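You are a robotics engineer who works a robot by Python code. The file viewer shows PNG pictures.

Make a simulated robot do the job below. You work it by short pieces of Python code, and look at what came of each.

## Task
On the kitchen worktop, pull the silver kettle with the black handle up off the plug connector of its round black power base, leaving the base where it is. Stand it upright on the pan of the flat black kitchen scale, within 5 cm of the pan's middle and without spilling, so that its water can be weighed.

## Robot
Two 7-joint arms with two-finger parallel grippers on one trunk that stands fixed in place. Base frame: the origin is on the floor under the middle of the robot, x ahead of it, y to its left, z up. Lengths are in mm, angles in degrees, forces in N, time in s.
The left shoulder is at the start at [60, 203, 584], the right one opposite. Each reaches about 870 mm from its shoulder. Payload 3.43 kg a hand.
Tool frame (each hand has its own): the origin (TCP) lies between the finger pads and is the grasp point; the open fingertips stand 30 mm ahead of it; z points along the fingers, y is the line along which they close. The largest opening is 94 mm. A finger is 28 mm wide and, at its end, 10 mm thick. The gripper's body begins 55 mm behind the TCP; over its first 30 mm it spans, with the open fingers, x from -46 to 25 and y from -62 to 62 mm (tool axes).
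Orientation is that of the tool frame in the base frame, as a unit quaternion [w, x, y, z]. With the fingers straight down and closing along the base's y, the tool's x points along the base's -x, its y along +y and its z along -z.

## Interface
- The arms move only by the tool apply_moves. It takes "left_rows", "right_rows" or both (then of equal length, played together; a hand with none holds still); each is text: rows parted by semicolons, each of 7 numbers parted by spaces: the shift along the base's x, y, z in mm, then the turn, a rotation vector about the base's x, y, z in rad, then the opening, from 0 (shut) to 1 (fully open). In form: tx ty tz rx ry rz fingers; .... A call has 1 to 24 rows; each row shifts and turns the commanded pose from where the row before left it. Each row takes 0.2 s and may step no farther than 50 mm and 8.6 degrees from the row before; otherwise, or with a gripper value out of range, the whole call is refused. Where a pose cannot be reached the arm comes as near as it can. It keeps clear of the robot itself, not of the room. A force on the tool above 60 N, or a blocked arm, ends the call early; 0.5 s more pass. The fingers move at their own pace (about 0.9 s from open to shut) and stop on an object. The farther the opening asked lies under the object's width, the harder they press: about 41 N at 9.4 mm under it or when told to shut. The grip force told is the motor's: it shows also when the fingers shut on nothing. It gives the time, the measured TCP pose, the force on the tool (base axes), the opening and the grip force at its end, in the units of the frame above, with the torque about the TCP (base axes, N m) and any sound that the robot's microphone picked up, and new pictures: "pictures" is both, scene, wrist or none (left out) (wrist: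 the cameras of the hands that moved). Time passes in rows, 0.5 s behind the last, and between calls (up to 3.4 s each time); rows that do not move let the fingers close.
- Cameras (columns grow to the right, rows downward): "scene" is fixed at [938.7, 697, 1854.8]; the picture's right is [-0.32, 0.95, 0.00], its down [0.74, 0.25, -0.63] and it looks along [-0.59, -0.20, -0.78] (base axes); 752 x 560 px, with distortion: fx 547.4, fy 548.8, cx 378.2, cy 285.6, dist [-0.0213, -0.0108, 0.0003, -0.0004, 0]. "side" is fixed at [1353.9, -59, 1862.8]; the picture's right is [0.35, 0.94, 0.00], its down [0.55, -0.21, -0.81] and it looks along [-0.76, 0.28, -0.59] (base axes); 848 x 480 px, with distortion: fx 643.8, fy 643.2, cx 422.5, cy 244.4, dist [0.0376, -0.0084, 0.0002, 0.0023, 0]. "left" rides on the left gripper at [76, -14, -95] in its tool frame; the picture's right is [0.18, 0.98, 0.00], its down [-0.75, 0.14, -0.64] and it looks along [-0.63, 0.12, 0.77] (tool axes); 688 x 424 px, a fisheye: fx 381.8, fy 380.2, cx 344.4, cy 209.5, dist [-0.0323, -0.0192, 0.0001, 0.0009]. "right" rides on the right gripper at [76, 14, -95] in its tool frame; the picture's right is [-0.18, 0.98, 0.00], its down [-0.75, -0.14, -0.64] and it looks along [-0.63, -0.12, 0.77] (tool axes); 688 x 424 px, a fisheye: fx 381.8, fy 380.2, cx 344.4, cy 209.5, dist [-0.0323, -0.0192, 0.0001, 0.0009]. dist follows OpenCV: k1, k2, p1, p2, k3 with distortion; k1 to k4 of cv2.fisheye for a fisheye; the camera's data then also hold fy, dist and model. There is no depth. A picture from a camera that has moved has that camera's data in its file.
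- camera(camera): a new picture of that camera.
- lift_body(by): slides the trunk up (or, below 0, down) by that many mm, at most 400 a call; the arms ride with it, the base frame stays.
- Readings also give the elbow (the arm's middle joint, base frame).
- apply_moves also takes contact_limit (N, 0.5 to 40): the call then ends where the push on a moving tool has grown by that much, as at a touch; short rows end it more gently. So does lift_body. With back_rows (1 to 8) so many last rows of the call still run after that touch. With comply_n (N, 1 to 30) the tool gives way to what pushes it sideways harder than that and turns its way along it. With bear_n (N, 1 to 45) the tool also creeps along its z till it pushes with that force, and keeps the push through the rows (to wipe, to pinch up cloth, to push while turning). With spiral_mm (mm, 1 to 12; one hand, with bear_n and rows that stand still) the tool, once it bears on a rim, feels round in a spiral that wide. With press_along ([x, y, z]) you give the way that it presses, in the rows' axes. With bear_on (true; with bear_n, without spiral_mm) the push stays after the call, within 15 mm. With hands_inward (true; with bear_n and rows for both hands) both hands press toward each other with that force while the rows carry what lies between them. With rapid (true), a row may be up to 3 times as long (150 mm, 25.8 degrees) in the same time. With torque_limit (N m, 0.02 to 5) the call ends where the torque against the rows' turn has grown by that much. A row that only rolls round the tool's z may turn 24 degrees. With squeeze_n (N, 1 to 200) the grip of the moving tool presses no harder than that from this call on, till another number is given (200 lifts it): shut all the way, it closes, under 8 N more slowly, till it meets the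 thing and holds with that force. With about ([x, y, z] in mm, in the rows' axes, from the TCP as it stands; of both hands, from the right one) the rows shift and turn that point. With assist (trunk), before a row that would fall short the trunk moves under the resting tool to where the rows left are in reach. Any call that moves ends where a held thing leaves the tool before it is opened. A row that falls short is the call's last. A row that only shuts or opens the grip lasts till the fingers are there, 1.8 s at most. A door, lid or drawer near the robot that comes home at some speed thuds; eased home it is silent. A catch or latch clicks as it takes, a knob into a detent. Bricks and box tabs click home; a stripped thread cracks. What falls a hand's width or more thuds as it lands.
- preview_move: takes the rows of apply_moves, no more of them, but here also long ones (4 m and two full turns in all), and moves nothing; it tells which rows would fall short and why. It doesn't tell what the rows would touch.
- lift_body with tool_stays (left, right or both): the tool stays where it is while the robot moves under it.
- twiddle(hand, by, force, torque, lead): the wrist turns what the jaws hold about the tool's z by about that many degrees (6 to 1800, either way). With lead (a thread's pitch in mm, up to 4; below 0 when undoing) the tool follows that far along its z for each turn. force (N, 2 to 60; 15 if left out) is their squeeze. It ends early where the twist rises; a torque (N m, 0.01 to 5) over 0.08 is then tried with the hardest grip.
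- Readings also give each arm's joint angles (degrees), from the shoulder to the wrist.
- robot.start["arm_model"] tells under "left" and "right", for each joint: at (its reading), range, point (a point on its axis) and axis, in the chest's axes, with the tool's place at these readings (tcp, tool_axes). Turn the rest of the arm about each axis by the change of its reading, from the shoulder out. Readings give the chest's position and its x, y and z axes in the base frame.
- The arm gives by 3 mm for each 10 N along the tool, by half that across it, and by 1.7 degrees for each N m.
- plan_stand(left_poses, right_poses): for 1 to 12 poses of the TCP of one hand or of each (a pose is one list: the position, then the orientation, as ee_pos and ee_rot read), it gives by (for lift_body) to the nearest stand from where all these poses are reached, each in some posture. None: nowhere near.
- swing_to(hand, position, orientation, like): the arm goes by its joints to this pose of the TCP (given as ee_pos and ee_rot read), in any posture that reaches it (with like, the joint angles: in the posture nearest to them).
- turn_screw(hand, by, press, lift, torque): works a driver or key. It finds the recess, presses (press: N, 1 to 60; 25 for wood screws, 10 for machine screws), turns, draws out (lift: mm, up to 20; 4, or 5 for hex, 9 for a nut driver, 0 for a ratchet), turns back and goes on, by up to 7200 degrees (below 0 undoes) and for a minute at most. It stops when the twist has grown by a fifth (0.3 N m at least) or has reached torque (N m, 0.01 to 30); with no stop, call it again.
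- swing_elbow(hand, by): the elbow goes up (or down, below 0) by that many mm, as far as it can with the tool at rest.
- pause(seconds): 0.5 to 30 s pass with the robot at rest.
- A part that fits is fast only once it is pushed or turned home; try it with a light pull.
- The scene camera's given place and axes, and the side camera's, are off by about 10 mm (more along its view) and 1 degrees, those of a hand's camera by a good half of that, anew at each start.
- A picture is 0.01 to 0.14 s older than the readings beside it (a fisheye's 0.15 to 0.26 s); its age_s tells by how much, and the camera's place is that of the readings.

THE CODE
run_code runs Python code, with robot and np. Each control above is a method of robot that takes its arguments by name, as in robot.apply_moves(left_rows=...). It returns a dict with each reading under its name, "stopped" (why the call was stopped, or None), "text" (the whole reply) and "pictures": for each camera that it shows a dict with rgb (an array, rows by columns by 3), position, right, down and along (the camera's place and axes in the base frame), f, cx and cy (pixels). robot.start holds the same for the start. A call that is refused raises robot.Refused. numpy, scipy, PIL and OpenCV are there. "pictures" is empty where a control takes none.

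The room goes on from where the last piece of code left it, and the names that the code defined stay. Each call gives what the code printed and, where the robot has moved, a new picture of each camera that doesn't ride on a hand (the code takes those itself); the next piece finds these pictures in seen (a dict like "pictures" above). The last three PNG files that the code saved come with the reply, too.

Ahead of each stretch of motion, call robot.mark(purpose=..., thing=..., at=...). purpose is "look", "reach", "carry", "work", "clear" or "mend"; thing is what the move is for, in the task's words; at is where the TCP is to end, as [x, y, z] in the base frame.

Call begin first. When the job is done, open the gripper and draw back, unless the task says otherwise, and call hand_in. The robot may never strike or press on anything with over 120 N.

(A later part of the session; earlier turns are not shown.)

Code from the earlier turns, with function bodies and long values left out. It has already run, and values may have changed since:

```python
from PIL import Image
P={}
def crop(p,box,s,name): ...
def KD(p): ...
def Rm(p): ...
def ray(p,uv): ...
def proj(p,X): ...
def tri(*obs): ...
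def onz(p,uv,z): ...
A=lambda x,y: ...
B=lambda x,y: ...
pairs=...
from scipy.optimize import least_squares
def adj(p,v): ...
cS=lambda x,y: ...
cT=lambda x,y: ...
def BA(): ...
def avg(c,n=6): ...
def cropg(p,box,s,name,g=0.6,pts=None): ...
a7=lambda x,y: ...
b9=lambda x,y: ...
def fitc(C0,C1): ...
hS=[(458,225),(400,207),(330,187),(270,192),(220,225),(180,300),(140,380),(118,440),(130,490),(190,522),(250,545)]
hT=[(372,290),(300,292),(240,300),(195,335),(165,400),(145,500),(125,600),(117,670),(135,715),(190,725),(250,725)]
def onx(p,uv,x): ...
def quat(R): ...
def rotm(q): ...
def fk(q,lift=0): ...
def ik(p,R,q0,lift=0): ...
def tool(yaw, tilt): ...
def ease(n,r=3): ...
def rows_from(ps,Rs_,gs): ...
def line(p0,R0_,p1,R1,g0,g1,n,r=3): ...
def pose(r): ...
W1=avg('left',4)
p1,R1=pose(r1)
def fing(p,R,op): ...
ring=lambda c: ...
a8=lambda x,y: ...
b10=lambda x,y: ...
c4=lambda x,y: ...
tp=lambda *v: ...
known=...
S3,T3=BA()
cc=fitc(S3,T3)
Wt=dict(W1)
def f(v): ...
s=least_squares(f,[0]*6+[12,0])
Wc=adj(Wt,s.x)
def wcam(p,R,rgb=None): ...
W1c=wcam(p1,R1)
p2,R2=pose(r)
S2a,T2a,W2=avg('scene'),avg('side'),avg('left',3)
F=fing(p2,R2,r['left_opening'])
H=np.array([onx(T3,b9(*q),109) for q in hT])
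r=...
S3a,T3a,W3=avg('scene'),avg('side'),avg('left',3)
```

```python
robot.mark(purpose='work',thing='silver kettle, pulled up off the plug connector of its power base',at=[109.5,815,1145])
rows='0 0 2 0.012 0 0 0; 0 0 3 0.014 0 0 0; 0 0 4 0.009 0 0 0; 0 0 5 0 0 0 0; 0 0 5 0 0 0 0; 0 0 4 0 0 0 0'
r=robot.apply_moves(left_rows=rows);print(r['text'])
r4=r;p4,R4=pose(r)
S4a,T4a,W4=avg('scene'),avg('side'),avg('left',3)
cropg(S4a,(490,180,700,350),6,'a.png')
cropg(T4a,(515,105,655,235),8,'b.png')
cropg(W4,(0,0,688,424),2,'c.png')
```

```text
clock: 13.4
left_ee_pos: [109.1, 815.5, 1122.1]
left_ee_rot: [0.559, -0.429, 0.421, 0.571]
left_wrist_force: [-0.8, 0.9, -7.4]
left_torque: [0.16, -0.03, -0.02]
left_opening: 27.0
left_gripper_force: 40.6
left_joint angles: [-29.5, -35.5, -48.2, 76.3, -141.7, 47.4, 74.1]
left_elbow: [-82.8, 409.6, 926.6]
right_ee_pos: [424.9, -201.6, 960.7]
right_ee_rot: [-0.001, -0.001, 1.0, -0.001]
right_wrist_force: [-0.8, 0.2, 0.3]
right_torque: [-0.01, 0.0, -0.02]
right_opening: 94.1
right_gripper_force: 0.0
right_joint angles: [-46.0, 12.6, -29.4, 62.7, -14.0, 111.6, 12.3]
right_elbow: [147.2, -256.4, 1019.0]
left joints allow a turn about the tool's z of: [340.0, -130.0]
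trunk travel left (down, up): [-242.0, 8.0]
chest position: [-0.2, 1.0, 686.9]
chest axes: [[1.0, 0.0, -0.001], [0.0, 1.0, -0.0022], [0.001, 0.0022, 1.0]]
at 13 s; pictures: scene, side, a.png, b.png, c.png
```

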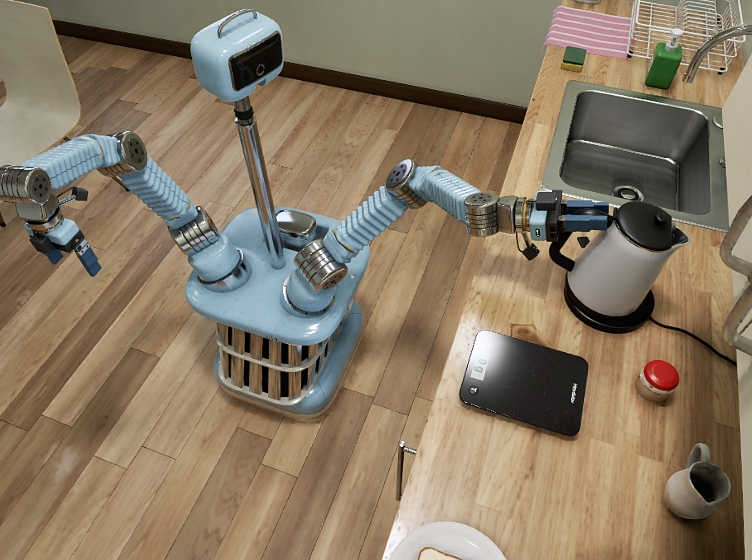

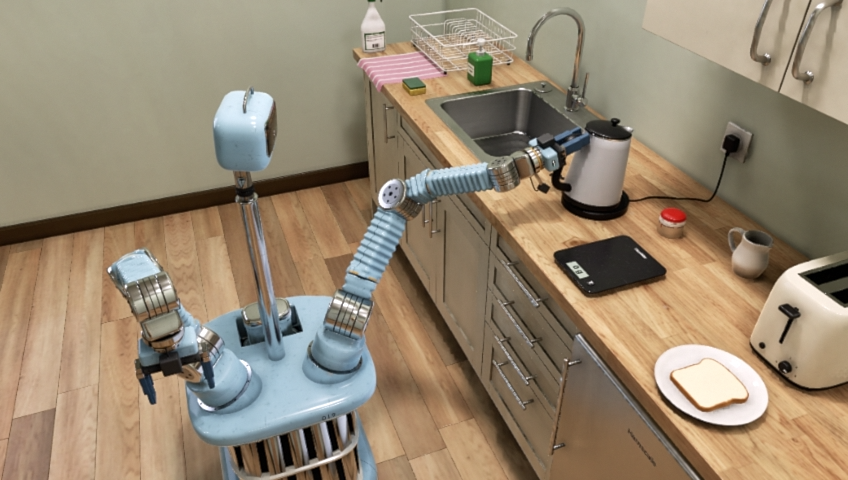

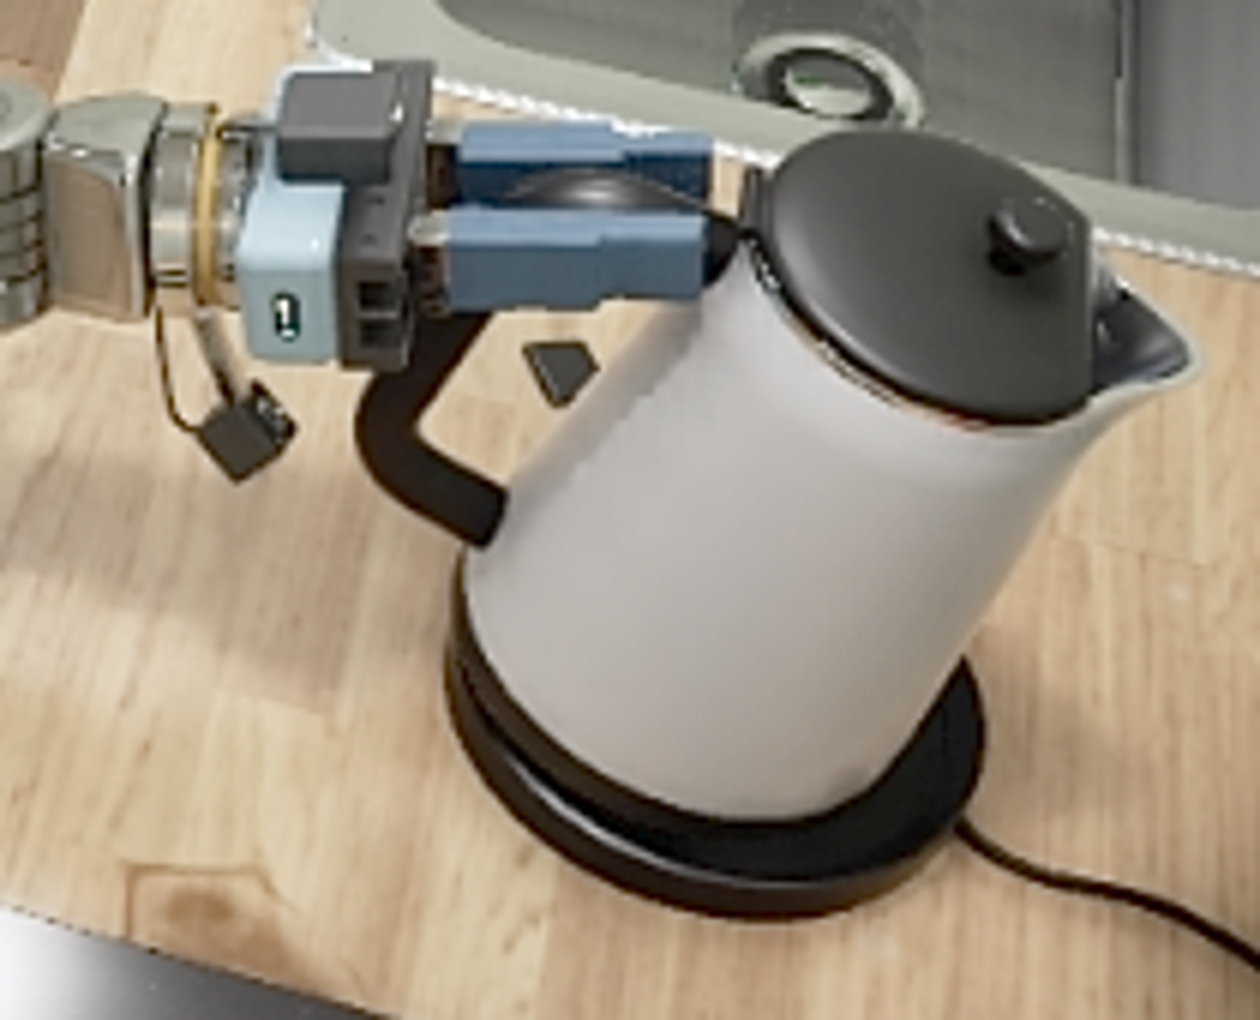

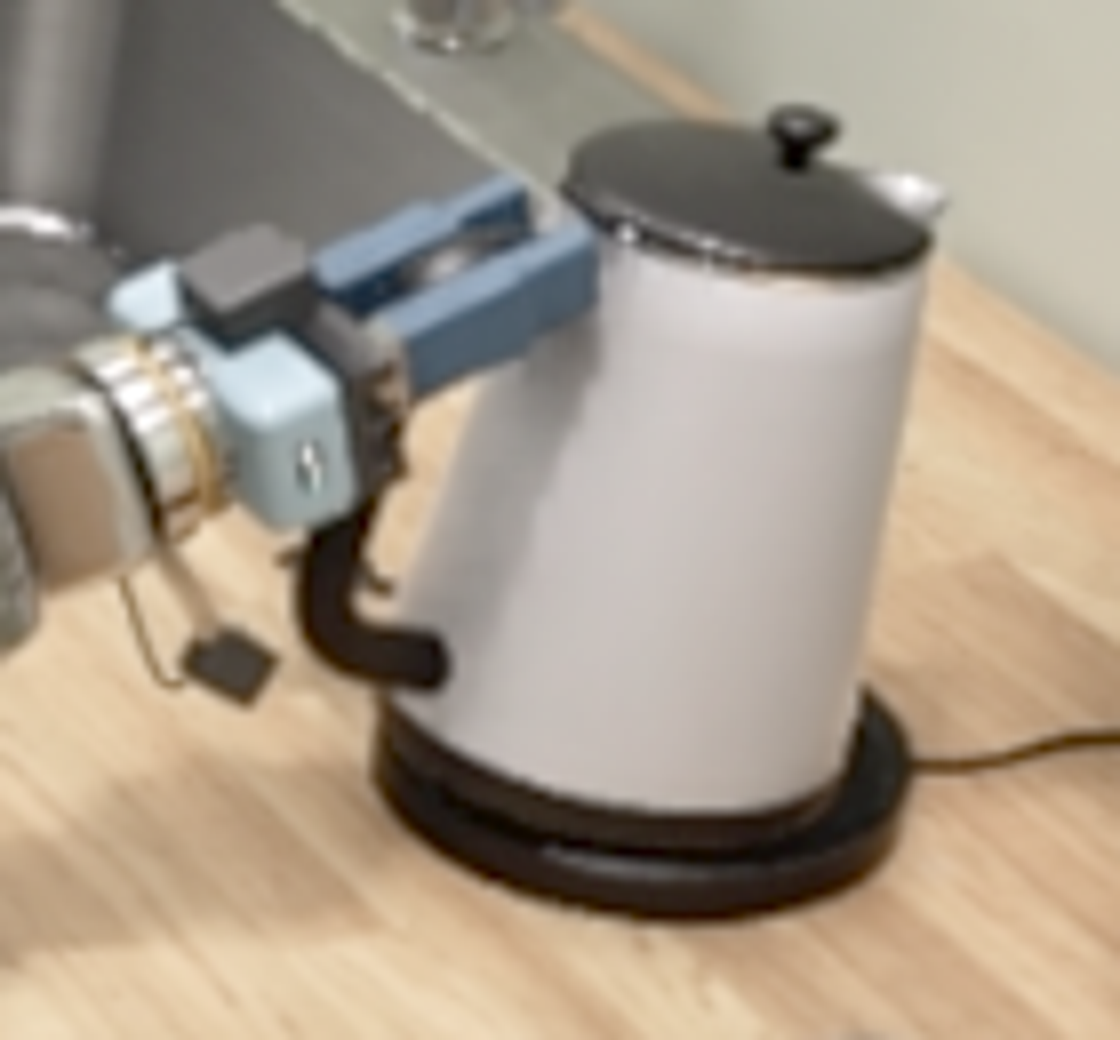

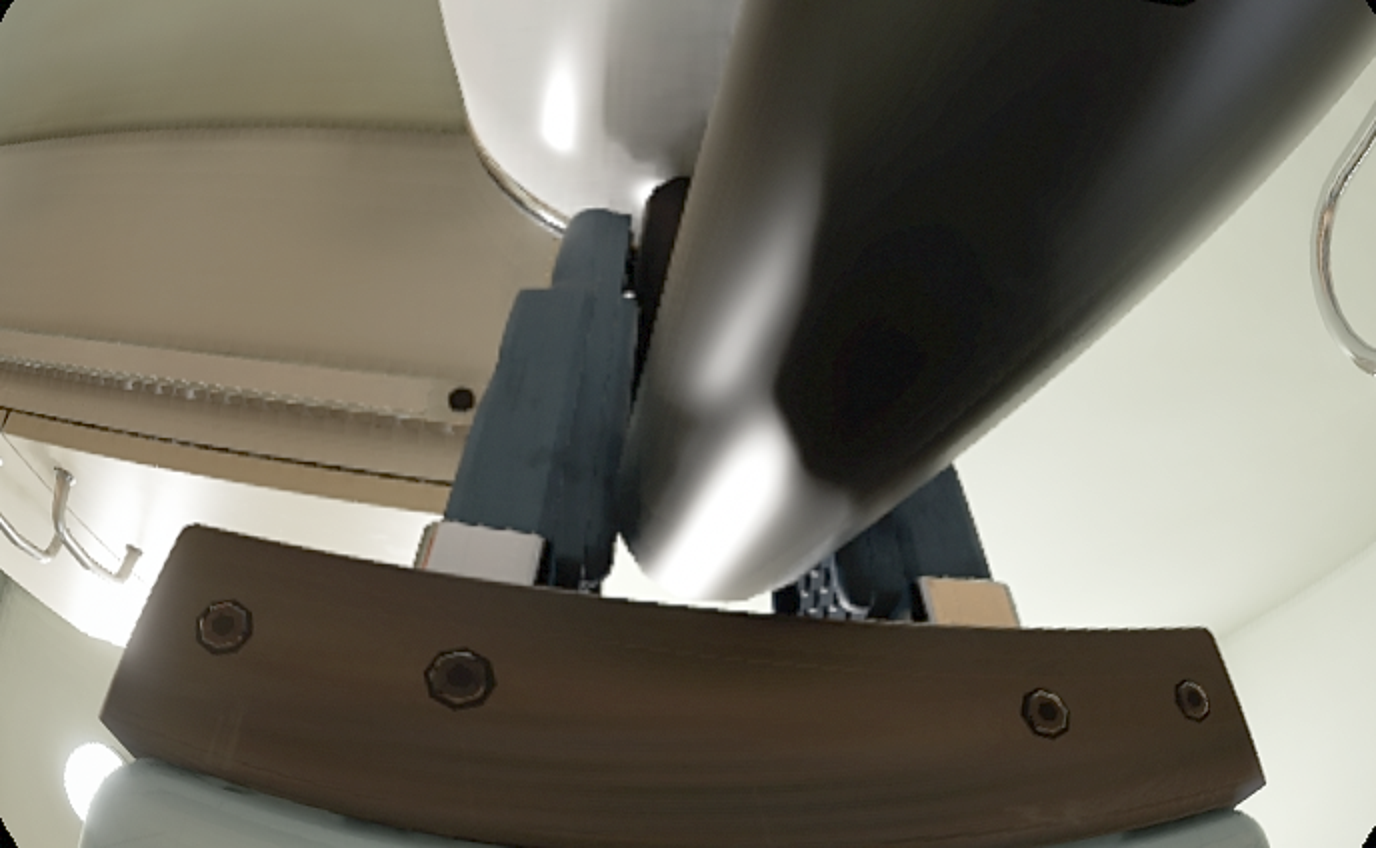

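```python
r=robot.pause(seconds=0.6)
print({k:v for k,v in r.items() if k.startswith('left')})
a6=lambda x,y:(490+(x+.5)/6-.5,180+(y+.5)/6-.5)
b8=lambda x,y:(515+(x+.5)/8-.5,105+(y+.5)/8-.5)
for k,(u,v,u2,v2) in {'knob':((997,232),(779,145),(1030,222),(804,122)),'spout':((1192,355),(936,200),(1203,365),(943,195)),'hb':((520,557),(465,703),(497,517),(438,662))}.items():
    print(k,tri((S3,a6(*u)),(T3,b8(*v)))[0],tri((S3,a6(*u2)),(T3,b8(*v2)))[0],onx(S3,a6(*u),108),onx(S3,a6(*u2),108))
aa=lambda x,y:(490+(x+.5)/8-.5,180+(y+.5)/8-.5)
bb=lambda x,y:(515+(x+.5)/10-.5,115+(y+.5)/10-.5)
def ontool(p,uv,pp,R,ax,val):
    o,d=ray(p,uv);o=R.T@(o-pp);d=R.T@d;return o+d*(val-o[ax])/d[ax]
for u,v in [((283,147),(148,313)),((425,148),(258,266)),((415,232),(314,322)),((270,230),(205,372))]:
    print('box',R2.T@(tri((S3,aa(*u)),(T3,bb(*v)))[0]-p2),ontool(S3,aa(*u),p2,R2,0,-46),ontool(T3,bb(*v),p2,R2,0,-46))
print('rail',ontool(S3,aa(470,130),p2,R2,0,-20),ontool(S3,aa(430,395),p2,R2,0,-20),'padend',ontool(S3,aa(512,222),p2,R2,0,-14))
# handle outline in its plane
for q in [(185,200),(165,240),(140,290),(115,340),(92,390),(80,440),(92,490)]: print('outer S',onx(S3,a7(*q),109.3))
for q in [(160,320),(135,375),(122,440),(108,520),(95,590),(85,660),(95,715)]: print('outer T',onx(T3,b9(*q),109.3))
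for q in [(250,250),(220,305),(190,360),(160,420)]: print('inner S',onx(S3,a7(*q),109.3))
# handle width from the hand camera at pose 2
C=wcam(p2,R2)
for l,rr in [((704,0),(975,50)),((682,90),(935,132)),((660,190),(895,228)),((643,270),(855,305)),((630,335),(825,365))]:
    o,d1=ray(C,(l[0]/2,l[1]/2));o,d2=ray(C,(rr[0]/2,rr[1]/2));m=(d1+d2);m/=np.linalg.norm(m);t=(786.5-o[1])/m[1]
    print(o+m*t,2*t*np.sin(np.arccos(d1@d2)/2))
cropg(avg('scene'),(490,180,700,350),6,'a.png')
```

```text
{'left_ee_pos': [109.1, 815.4, 1122.2], 'left_ee_rot': [0.559, -0.429, 0.421, 0.571], 'left_wrist_force': [0.0, 1.3, -8.2], 'left_mean force': [0.45, 1.08, -7.78], 'left_torque': [0.16, -0.05, -0.04], 'left_opening': 27.0, 'left_gripper_force': 40.9, 'left_joint angles': [-29.5, -35.5, -48.2, 76.3, -141.8, 47.4, 74.1], 'left_elbow': [-82.9, 406.6, 924.8]}
knob [ 105.1  924.5 1144.9] [ 106.5  931.2 1152.4] [ 108.  923. 1149.] [ 108.   930.  1155.4]
spout [ 100.1  994.1 1110.7] [ 101.4  997.  1111. ] [ 108.   990.4 1119.6] [ 108.   994.7 1116.8]
hb [110.  833.2 961.4] [110.6 820.5 979.8] [108.  832.6 962. ] [108.  820.3 978.6]
box [-48.   10.4 -92.5] [-46.   12.7 -93. ] [-46.   13.2 -91.2]
box [-45.5  13.3 -60. ] [-46.   13.5 -60. ] [-46.   12.  -60.5]
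box [-40.7 -11.  -59.3] [-46.  -16.3 -58.5] [-46.  -18.6 -63. ]
box [-43.5 -14.7 -92. ] [-46.  -17.1 -91.6] [-46.  -18.5 -93.8]
rail [-20.   51.2 -54.7] [-20.  -43.3 -52.3] padend [-14.   24.6 -41.8]
outer S [ 109.3  779.1 1089.9]
outer S [ 109.3  777.7 1073.8]
outer S [ 109.3  775.9 1053.1]
outer S [ 109.3  774.  1031.8]
outer S [ 109.3  772.6 1010. ]
outer S [109.3 774.2 988.6]
outer S [109.3 782.3 969.1]
outer T [ 109.3  784.  1104.2]
outer T [ 109.3  778.2 1088. ]
outer T [ 109.3  776.7 1067.7]
outer T [ 109.3  775.5 1042. ]
outer T [ 109.3  774.2 1019.2]
outer T [109.3 773.8 995.9]
outer T [109.3 779.7 975.9]
inner S [ 109.3  800.  1077.5]
inner S [ 109.3  797.8 1054.7]
inner S [ 109.3  795.5 1031.1]
inner S [ 109.3  793.6 1004.7]
[ 110.   786.5 1033.6] 23.452884830717924
[ 110.2  786.5 1043.2] 23.435772117135752
[ 110.1  786.5 1055.5] 24.032495594550408
[ 110.4  786.5 1067.2] 23.890987125491243
[ 110.5  786.5 1078.2] 24.003844542141973
at 14 s; pictures: scene, side, a.png
```

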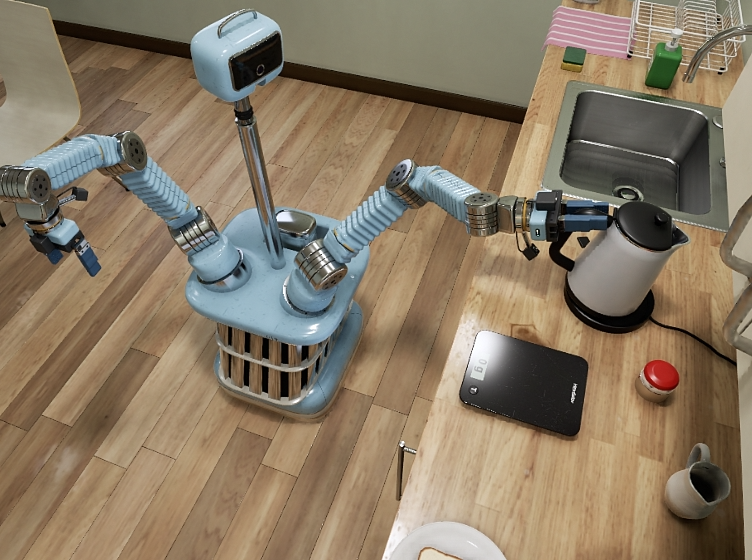

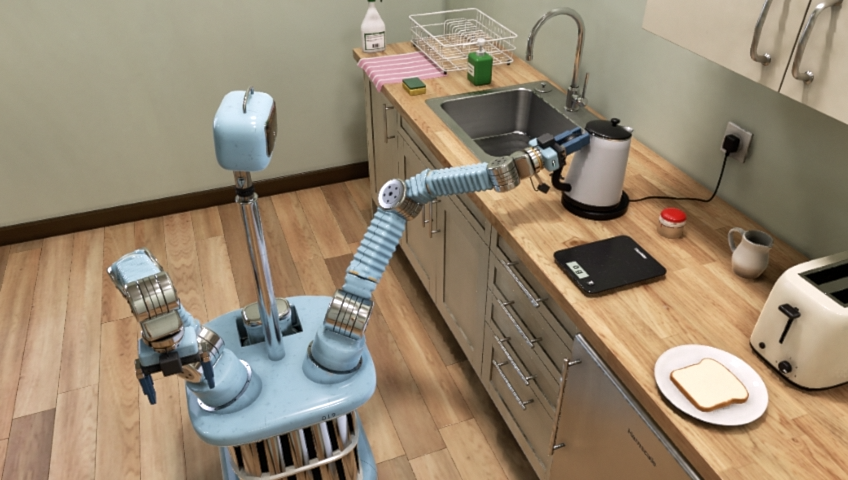

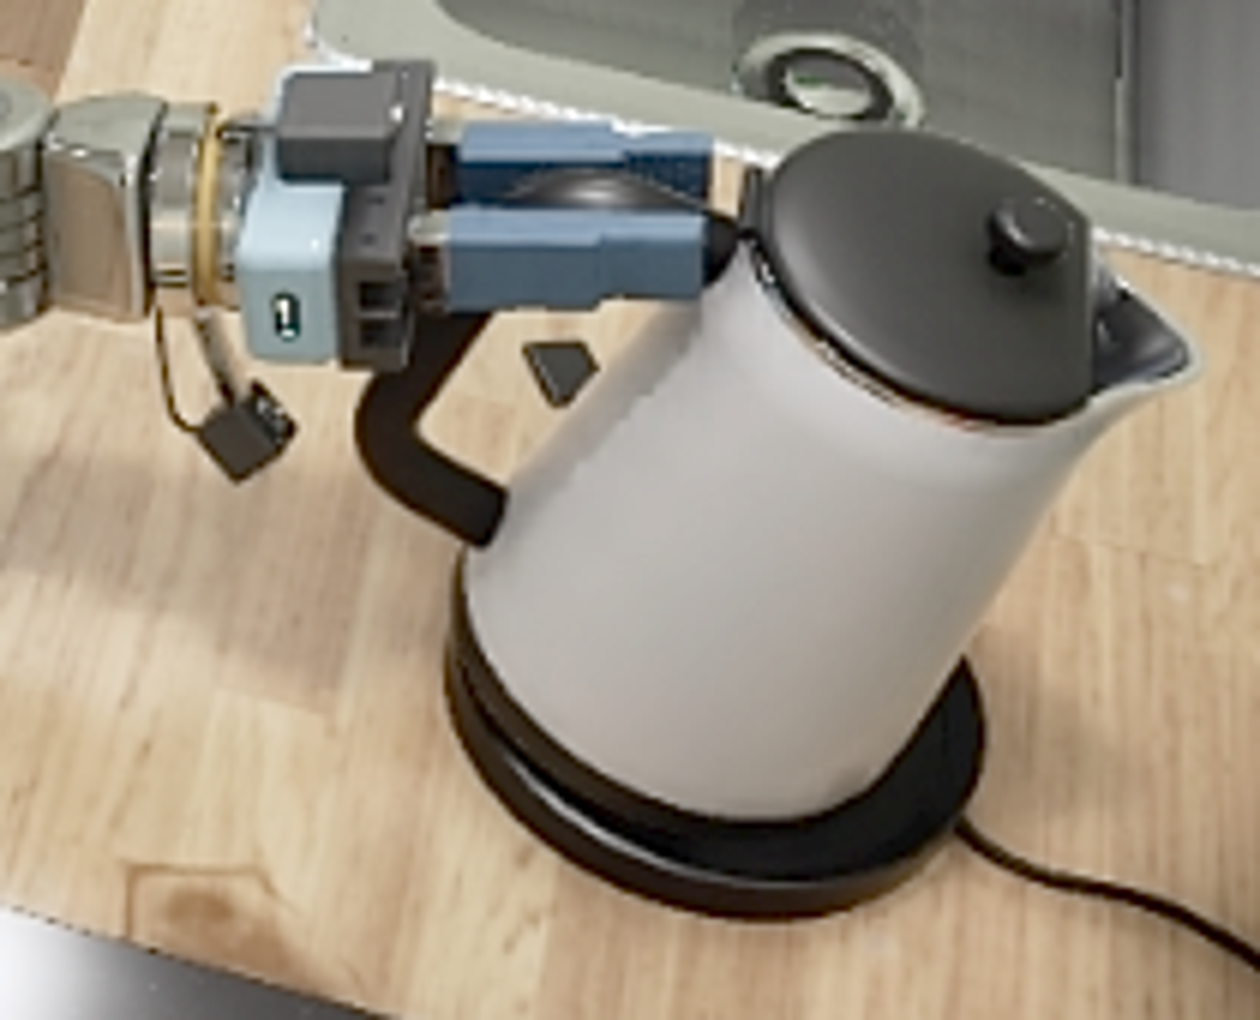

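```python
cropg(W1,(400,115,580,325),5,'a.png',g=.45)
cropg(P['left'],(440,125,620,335),5,'b.png',g=.45)
ims=[]
for w,x0 in ((P['left'],80),(W1,150),(W2,165),(W3,220)):
    cropg(w,(x0,85,x0+145,305),3,'t.png',g=.45);ims.append(np.array(Image.open('t.png')))
import os;os.remove('t.png')
Image.fromarray(np.hstack(ims)).save('c.png')
```

```text
at 14 s; pictures: a.png, b.png, c.png
```

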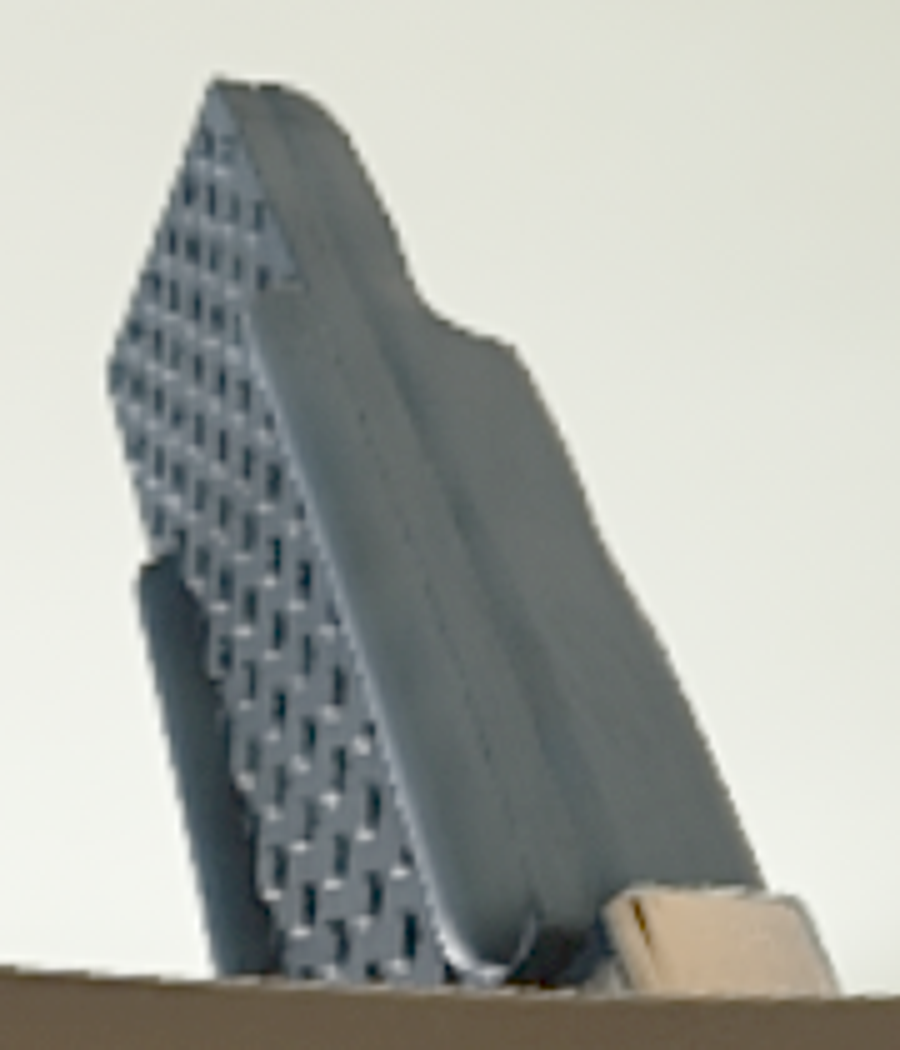

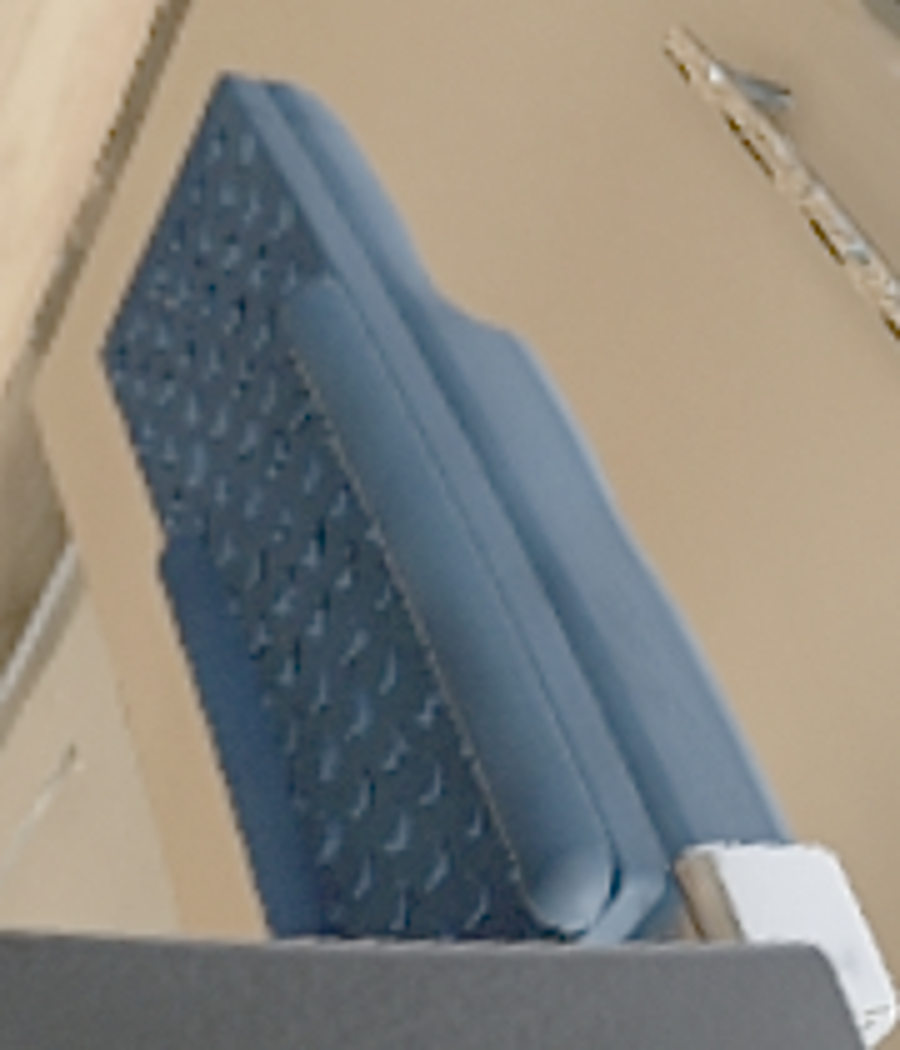

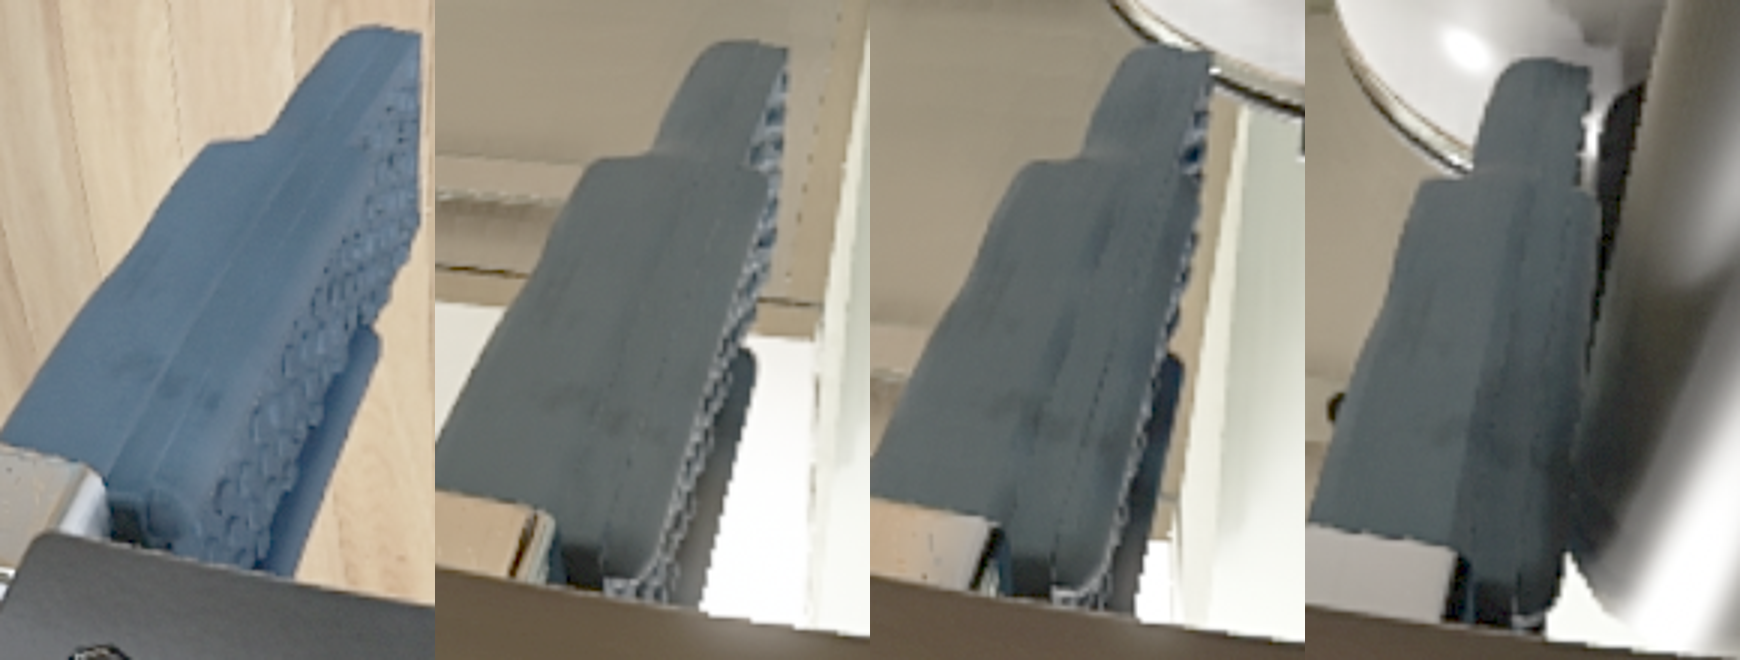

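```python
robot.mark(purpose='mend',thing='silver kettle, set back level on its power base to grip anew',at=[109.5,815.3,1099.2])
rows='0 0 -4 0 0 0 0; 0 0 -5 0 0 0 0; 0 0 -5 0 0 0 0; 0 0 -4 -0.009 0 0 0; 0 0 -3 -0.014 0 0 0; 0 0 -2 -0.012 0 0 0'
r=robot.apply_moves(left_rows=rows,contact_limit=16)
print(r['stopped'],{k:v for k,v in r.items() if k.startswith('left') or 'sound' in k})
S5a,T5a=avg('scene'),avg('side')
cropg(S5a,(490,180,700,350),6,'a.png')
d=dict(S5a);d['rgb']=np.clip(128+2*(S5a['rgb'].astype(int)-S3a['rgb']),0,255).astype(np.uint8)
cropg(d,(490,180,700,350),4,'b.png',g=1)
```

```text
None {'left_ee_pos': [110.9, 812.8, 1101.0], 'left_ee_rot': [0.557, -0.429, 0.426, 0.569], 'left_wrist_force': [0.0, -2.9, 1.0], 'left_torque': [0.63, 0.06, -0.09], 'left_opening': 26.7, 'left_gripper_force': 41.0, 'left_joint angles': [-28.3, -37.5, -48.1, 81.0, -143.9, 49.0, 76.5], 'left_elbow': [-92.6, 406.0, 915.8], "left joints allow a turn about the tool's z of": [340.0, -130.0]}
at 16 s; pictures: scene, side, a.png, b.png
```

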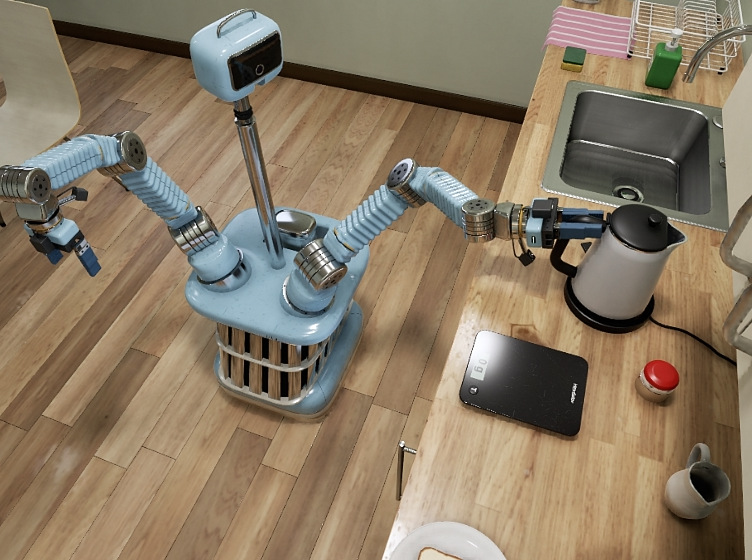

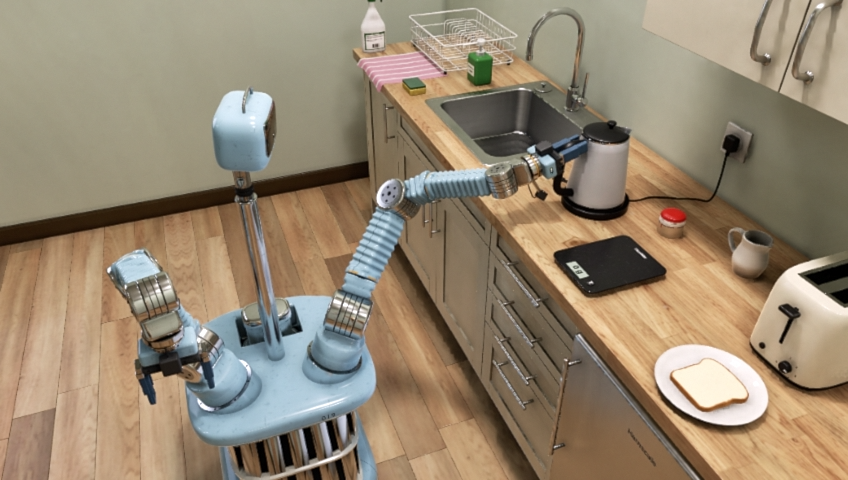

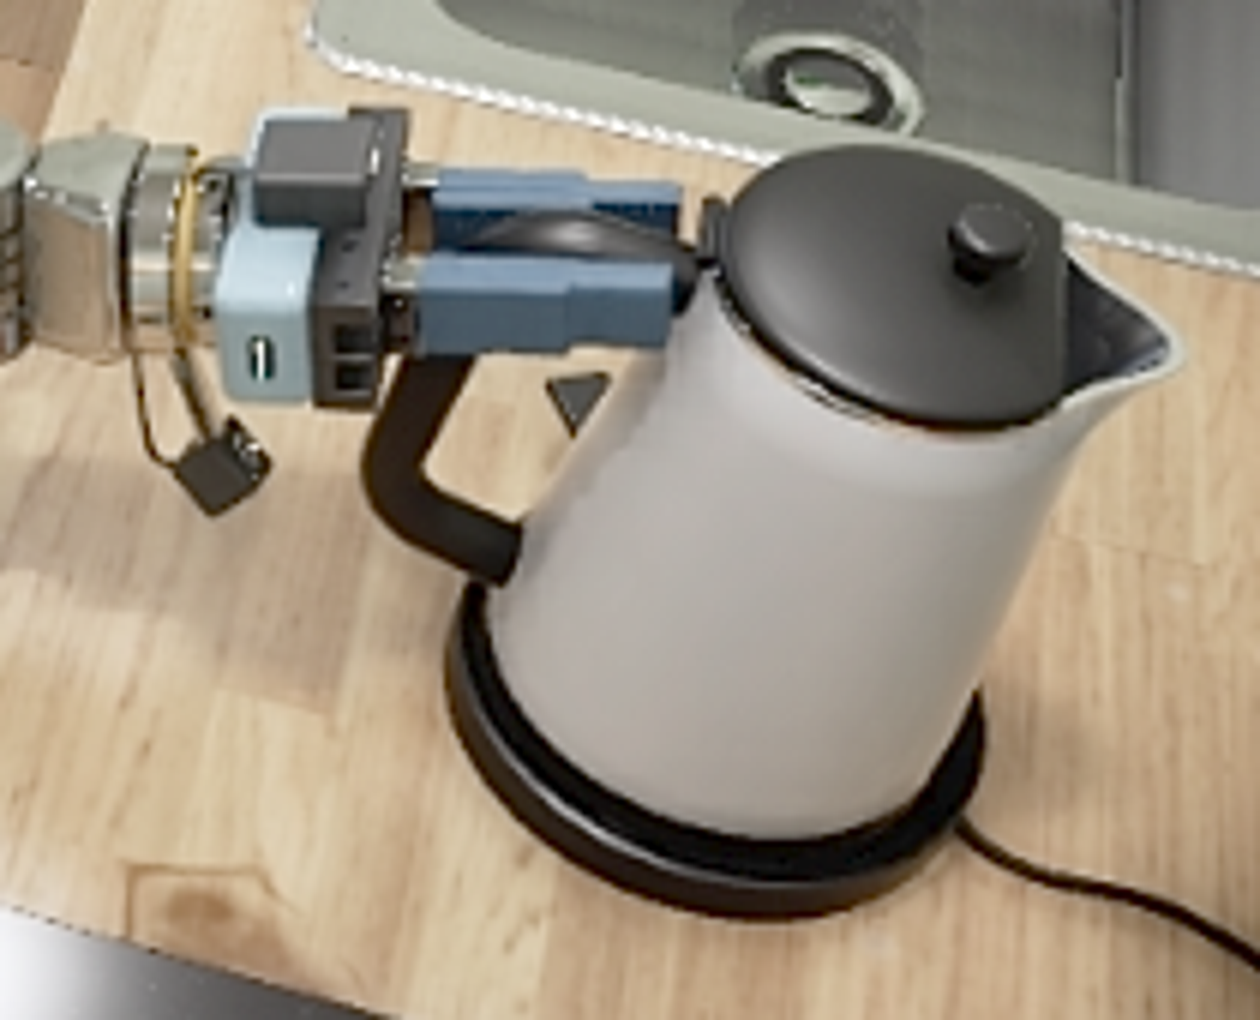

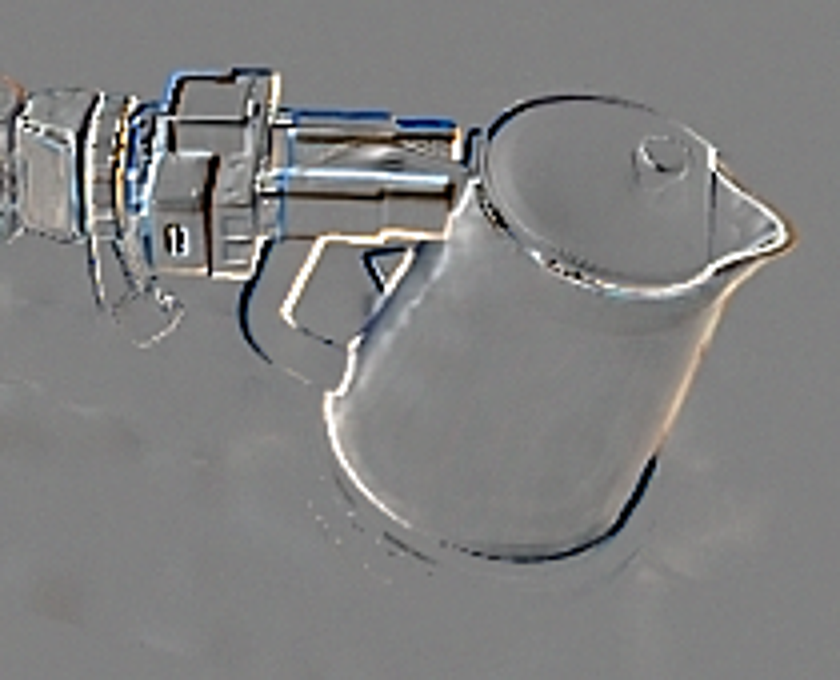

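```python
Ra=tool(1.4,22)
rows='0 0 0 0 0 0 0.5; '+line([109.5,815,1099.5],tool(1.4,14),[111.5,725,1074],Ra,.5,.5,6,2)
ax=Ra[:,2]
angs=[12,20,23,23.4,23.2,23.4,23,20,12]
rows+='; '+'; '.join('0 0 0 '+' '.join(f'{x:.5f}' for x in ax*np.radians(a))+' 0.5' for a in angs)
pv=robot.preview_move(left_rows=rows);print(pv['text'],sum(angs))
Flip=np.diag([-1,-1,1.])
q=np.array(r['left_joint angles']);q[6]-=180
for p,yw in [([111.5,725,1074],1.4),([109.5,809,1073],1.4),([109.5,809,1120],1.4),([345,690,1110],-12),([345,690,1070],-12)]:
    q,e=ik(np.array(p),tool(yw,22)@Flip,q,103);pts=fk(q,103)[2];print(p,q,round(e,1),pts[3],pts[5])
if 'every row is in reach' in pv['text']:
    robot.mark(purpose='mend',thing='black handle of the silver kettle, to be gripped anew on its upright bar',at=[109.5,809,1073])
    r=robot.apply_moves(left_rows=rows,pictures='wrist');print(r['text'])
    r6=r;p6,R6=pose(r)
    S6a,T6a,W6=avg('scene'),avg('side'),avg('left',3)
    cropg(S6a,(440,160,700,350),5,'a.png')
    cropg(T6a,(470,105,655,235),7,'b.png')
    H=np.array([onx(T3,b9(*q),109.5) for q in hT])+[0,-3,0]
    cropg(W6,(0,0,688,424),2,'c.png',pts=proj(wcam(p6,R6),H))
```

```text
every row is in reach 180.0
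[111.5, 725, 1074] [ -21.   -46.6  -37.1  105.7 -155.5   63.9  -96.2] 0.0 [-147.   388.1  892.9] [116.1 535.  997.2]
[109.5, 809, 1073] [ -32.2  -44.3  -49.9   89.5 -160.8   53.9  -95.4] 0.0 [-114.6  427.1  884.1] [114.1 619.  996.2]
[109.5, 809, 1120] [ -32.4  -39.7  -48.1   80.9 -154.3   49.8 -100.6] 0.0 [-95.1 422.  905. ] [ 114.1  619.  1043.2]
[345, 690, 1110] [ -46.5  -20.8  -55.6   89.6 -148.2   62.7  -87.2] 0.0 [ 10.5 405.4 962.8] [ 305.5  504.1 1033.2]
[345, 690, 1070] [ -46.1  -22.6  -57.8   96.5 -152.1   66.6  -81.8] 0.0 [  2.4 412.2 956.1] [305.5 504.1 993.2]
clock: 20.9
left_ee_pos: [111.7, 723.1, 1073.1]
left_ee_rot: [0.594, -0.393, -0.4, -0.577]
left_wrist_force: [-0.2, 0.0, 0.4]
left_torque: [-0.02, 0.0, 0.0]
left_opening: 47.0
left_gripper_force: 0.0
left_joint angles: [50.9, -23.9, -14.2, 105.5, -155.2, 41.8, -42.2]
left_elbow: [-12.8, 242.8, 1021.1]
right_ee_pos: [424.9, -202.1, 960.5]
right_ee_rot: [-0.001, -0.001, 1.0, -0.001]
right_wrist_force: [-0.2, 0.0, -0.3]
right_torque: [-0.02, 0.03, 0.01]
right_opening: 94.1
right_gripper_force: 0.1
right_joint angles: [-46.1, 12.7, -29.3, 62.7, -14.0, 111.6, 12.5]
right_elbow: [147.2, -256.4, 1019.0]
left joints allow a turn about the tool's z of: [150.0, -290.0]
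trunk travel left (down, up): [-242.0, 8.0]
chest position: [1.4, 0.5, 685.9]
chest axes: [[1.0, 0.0, -0.0011], [0.0, 1.0, -0.0007], [0.0011, 0.0007, 1.0]]
at 21 s; pictures: scene, side, a.png, b.png, c.png
```

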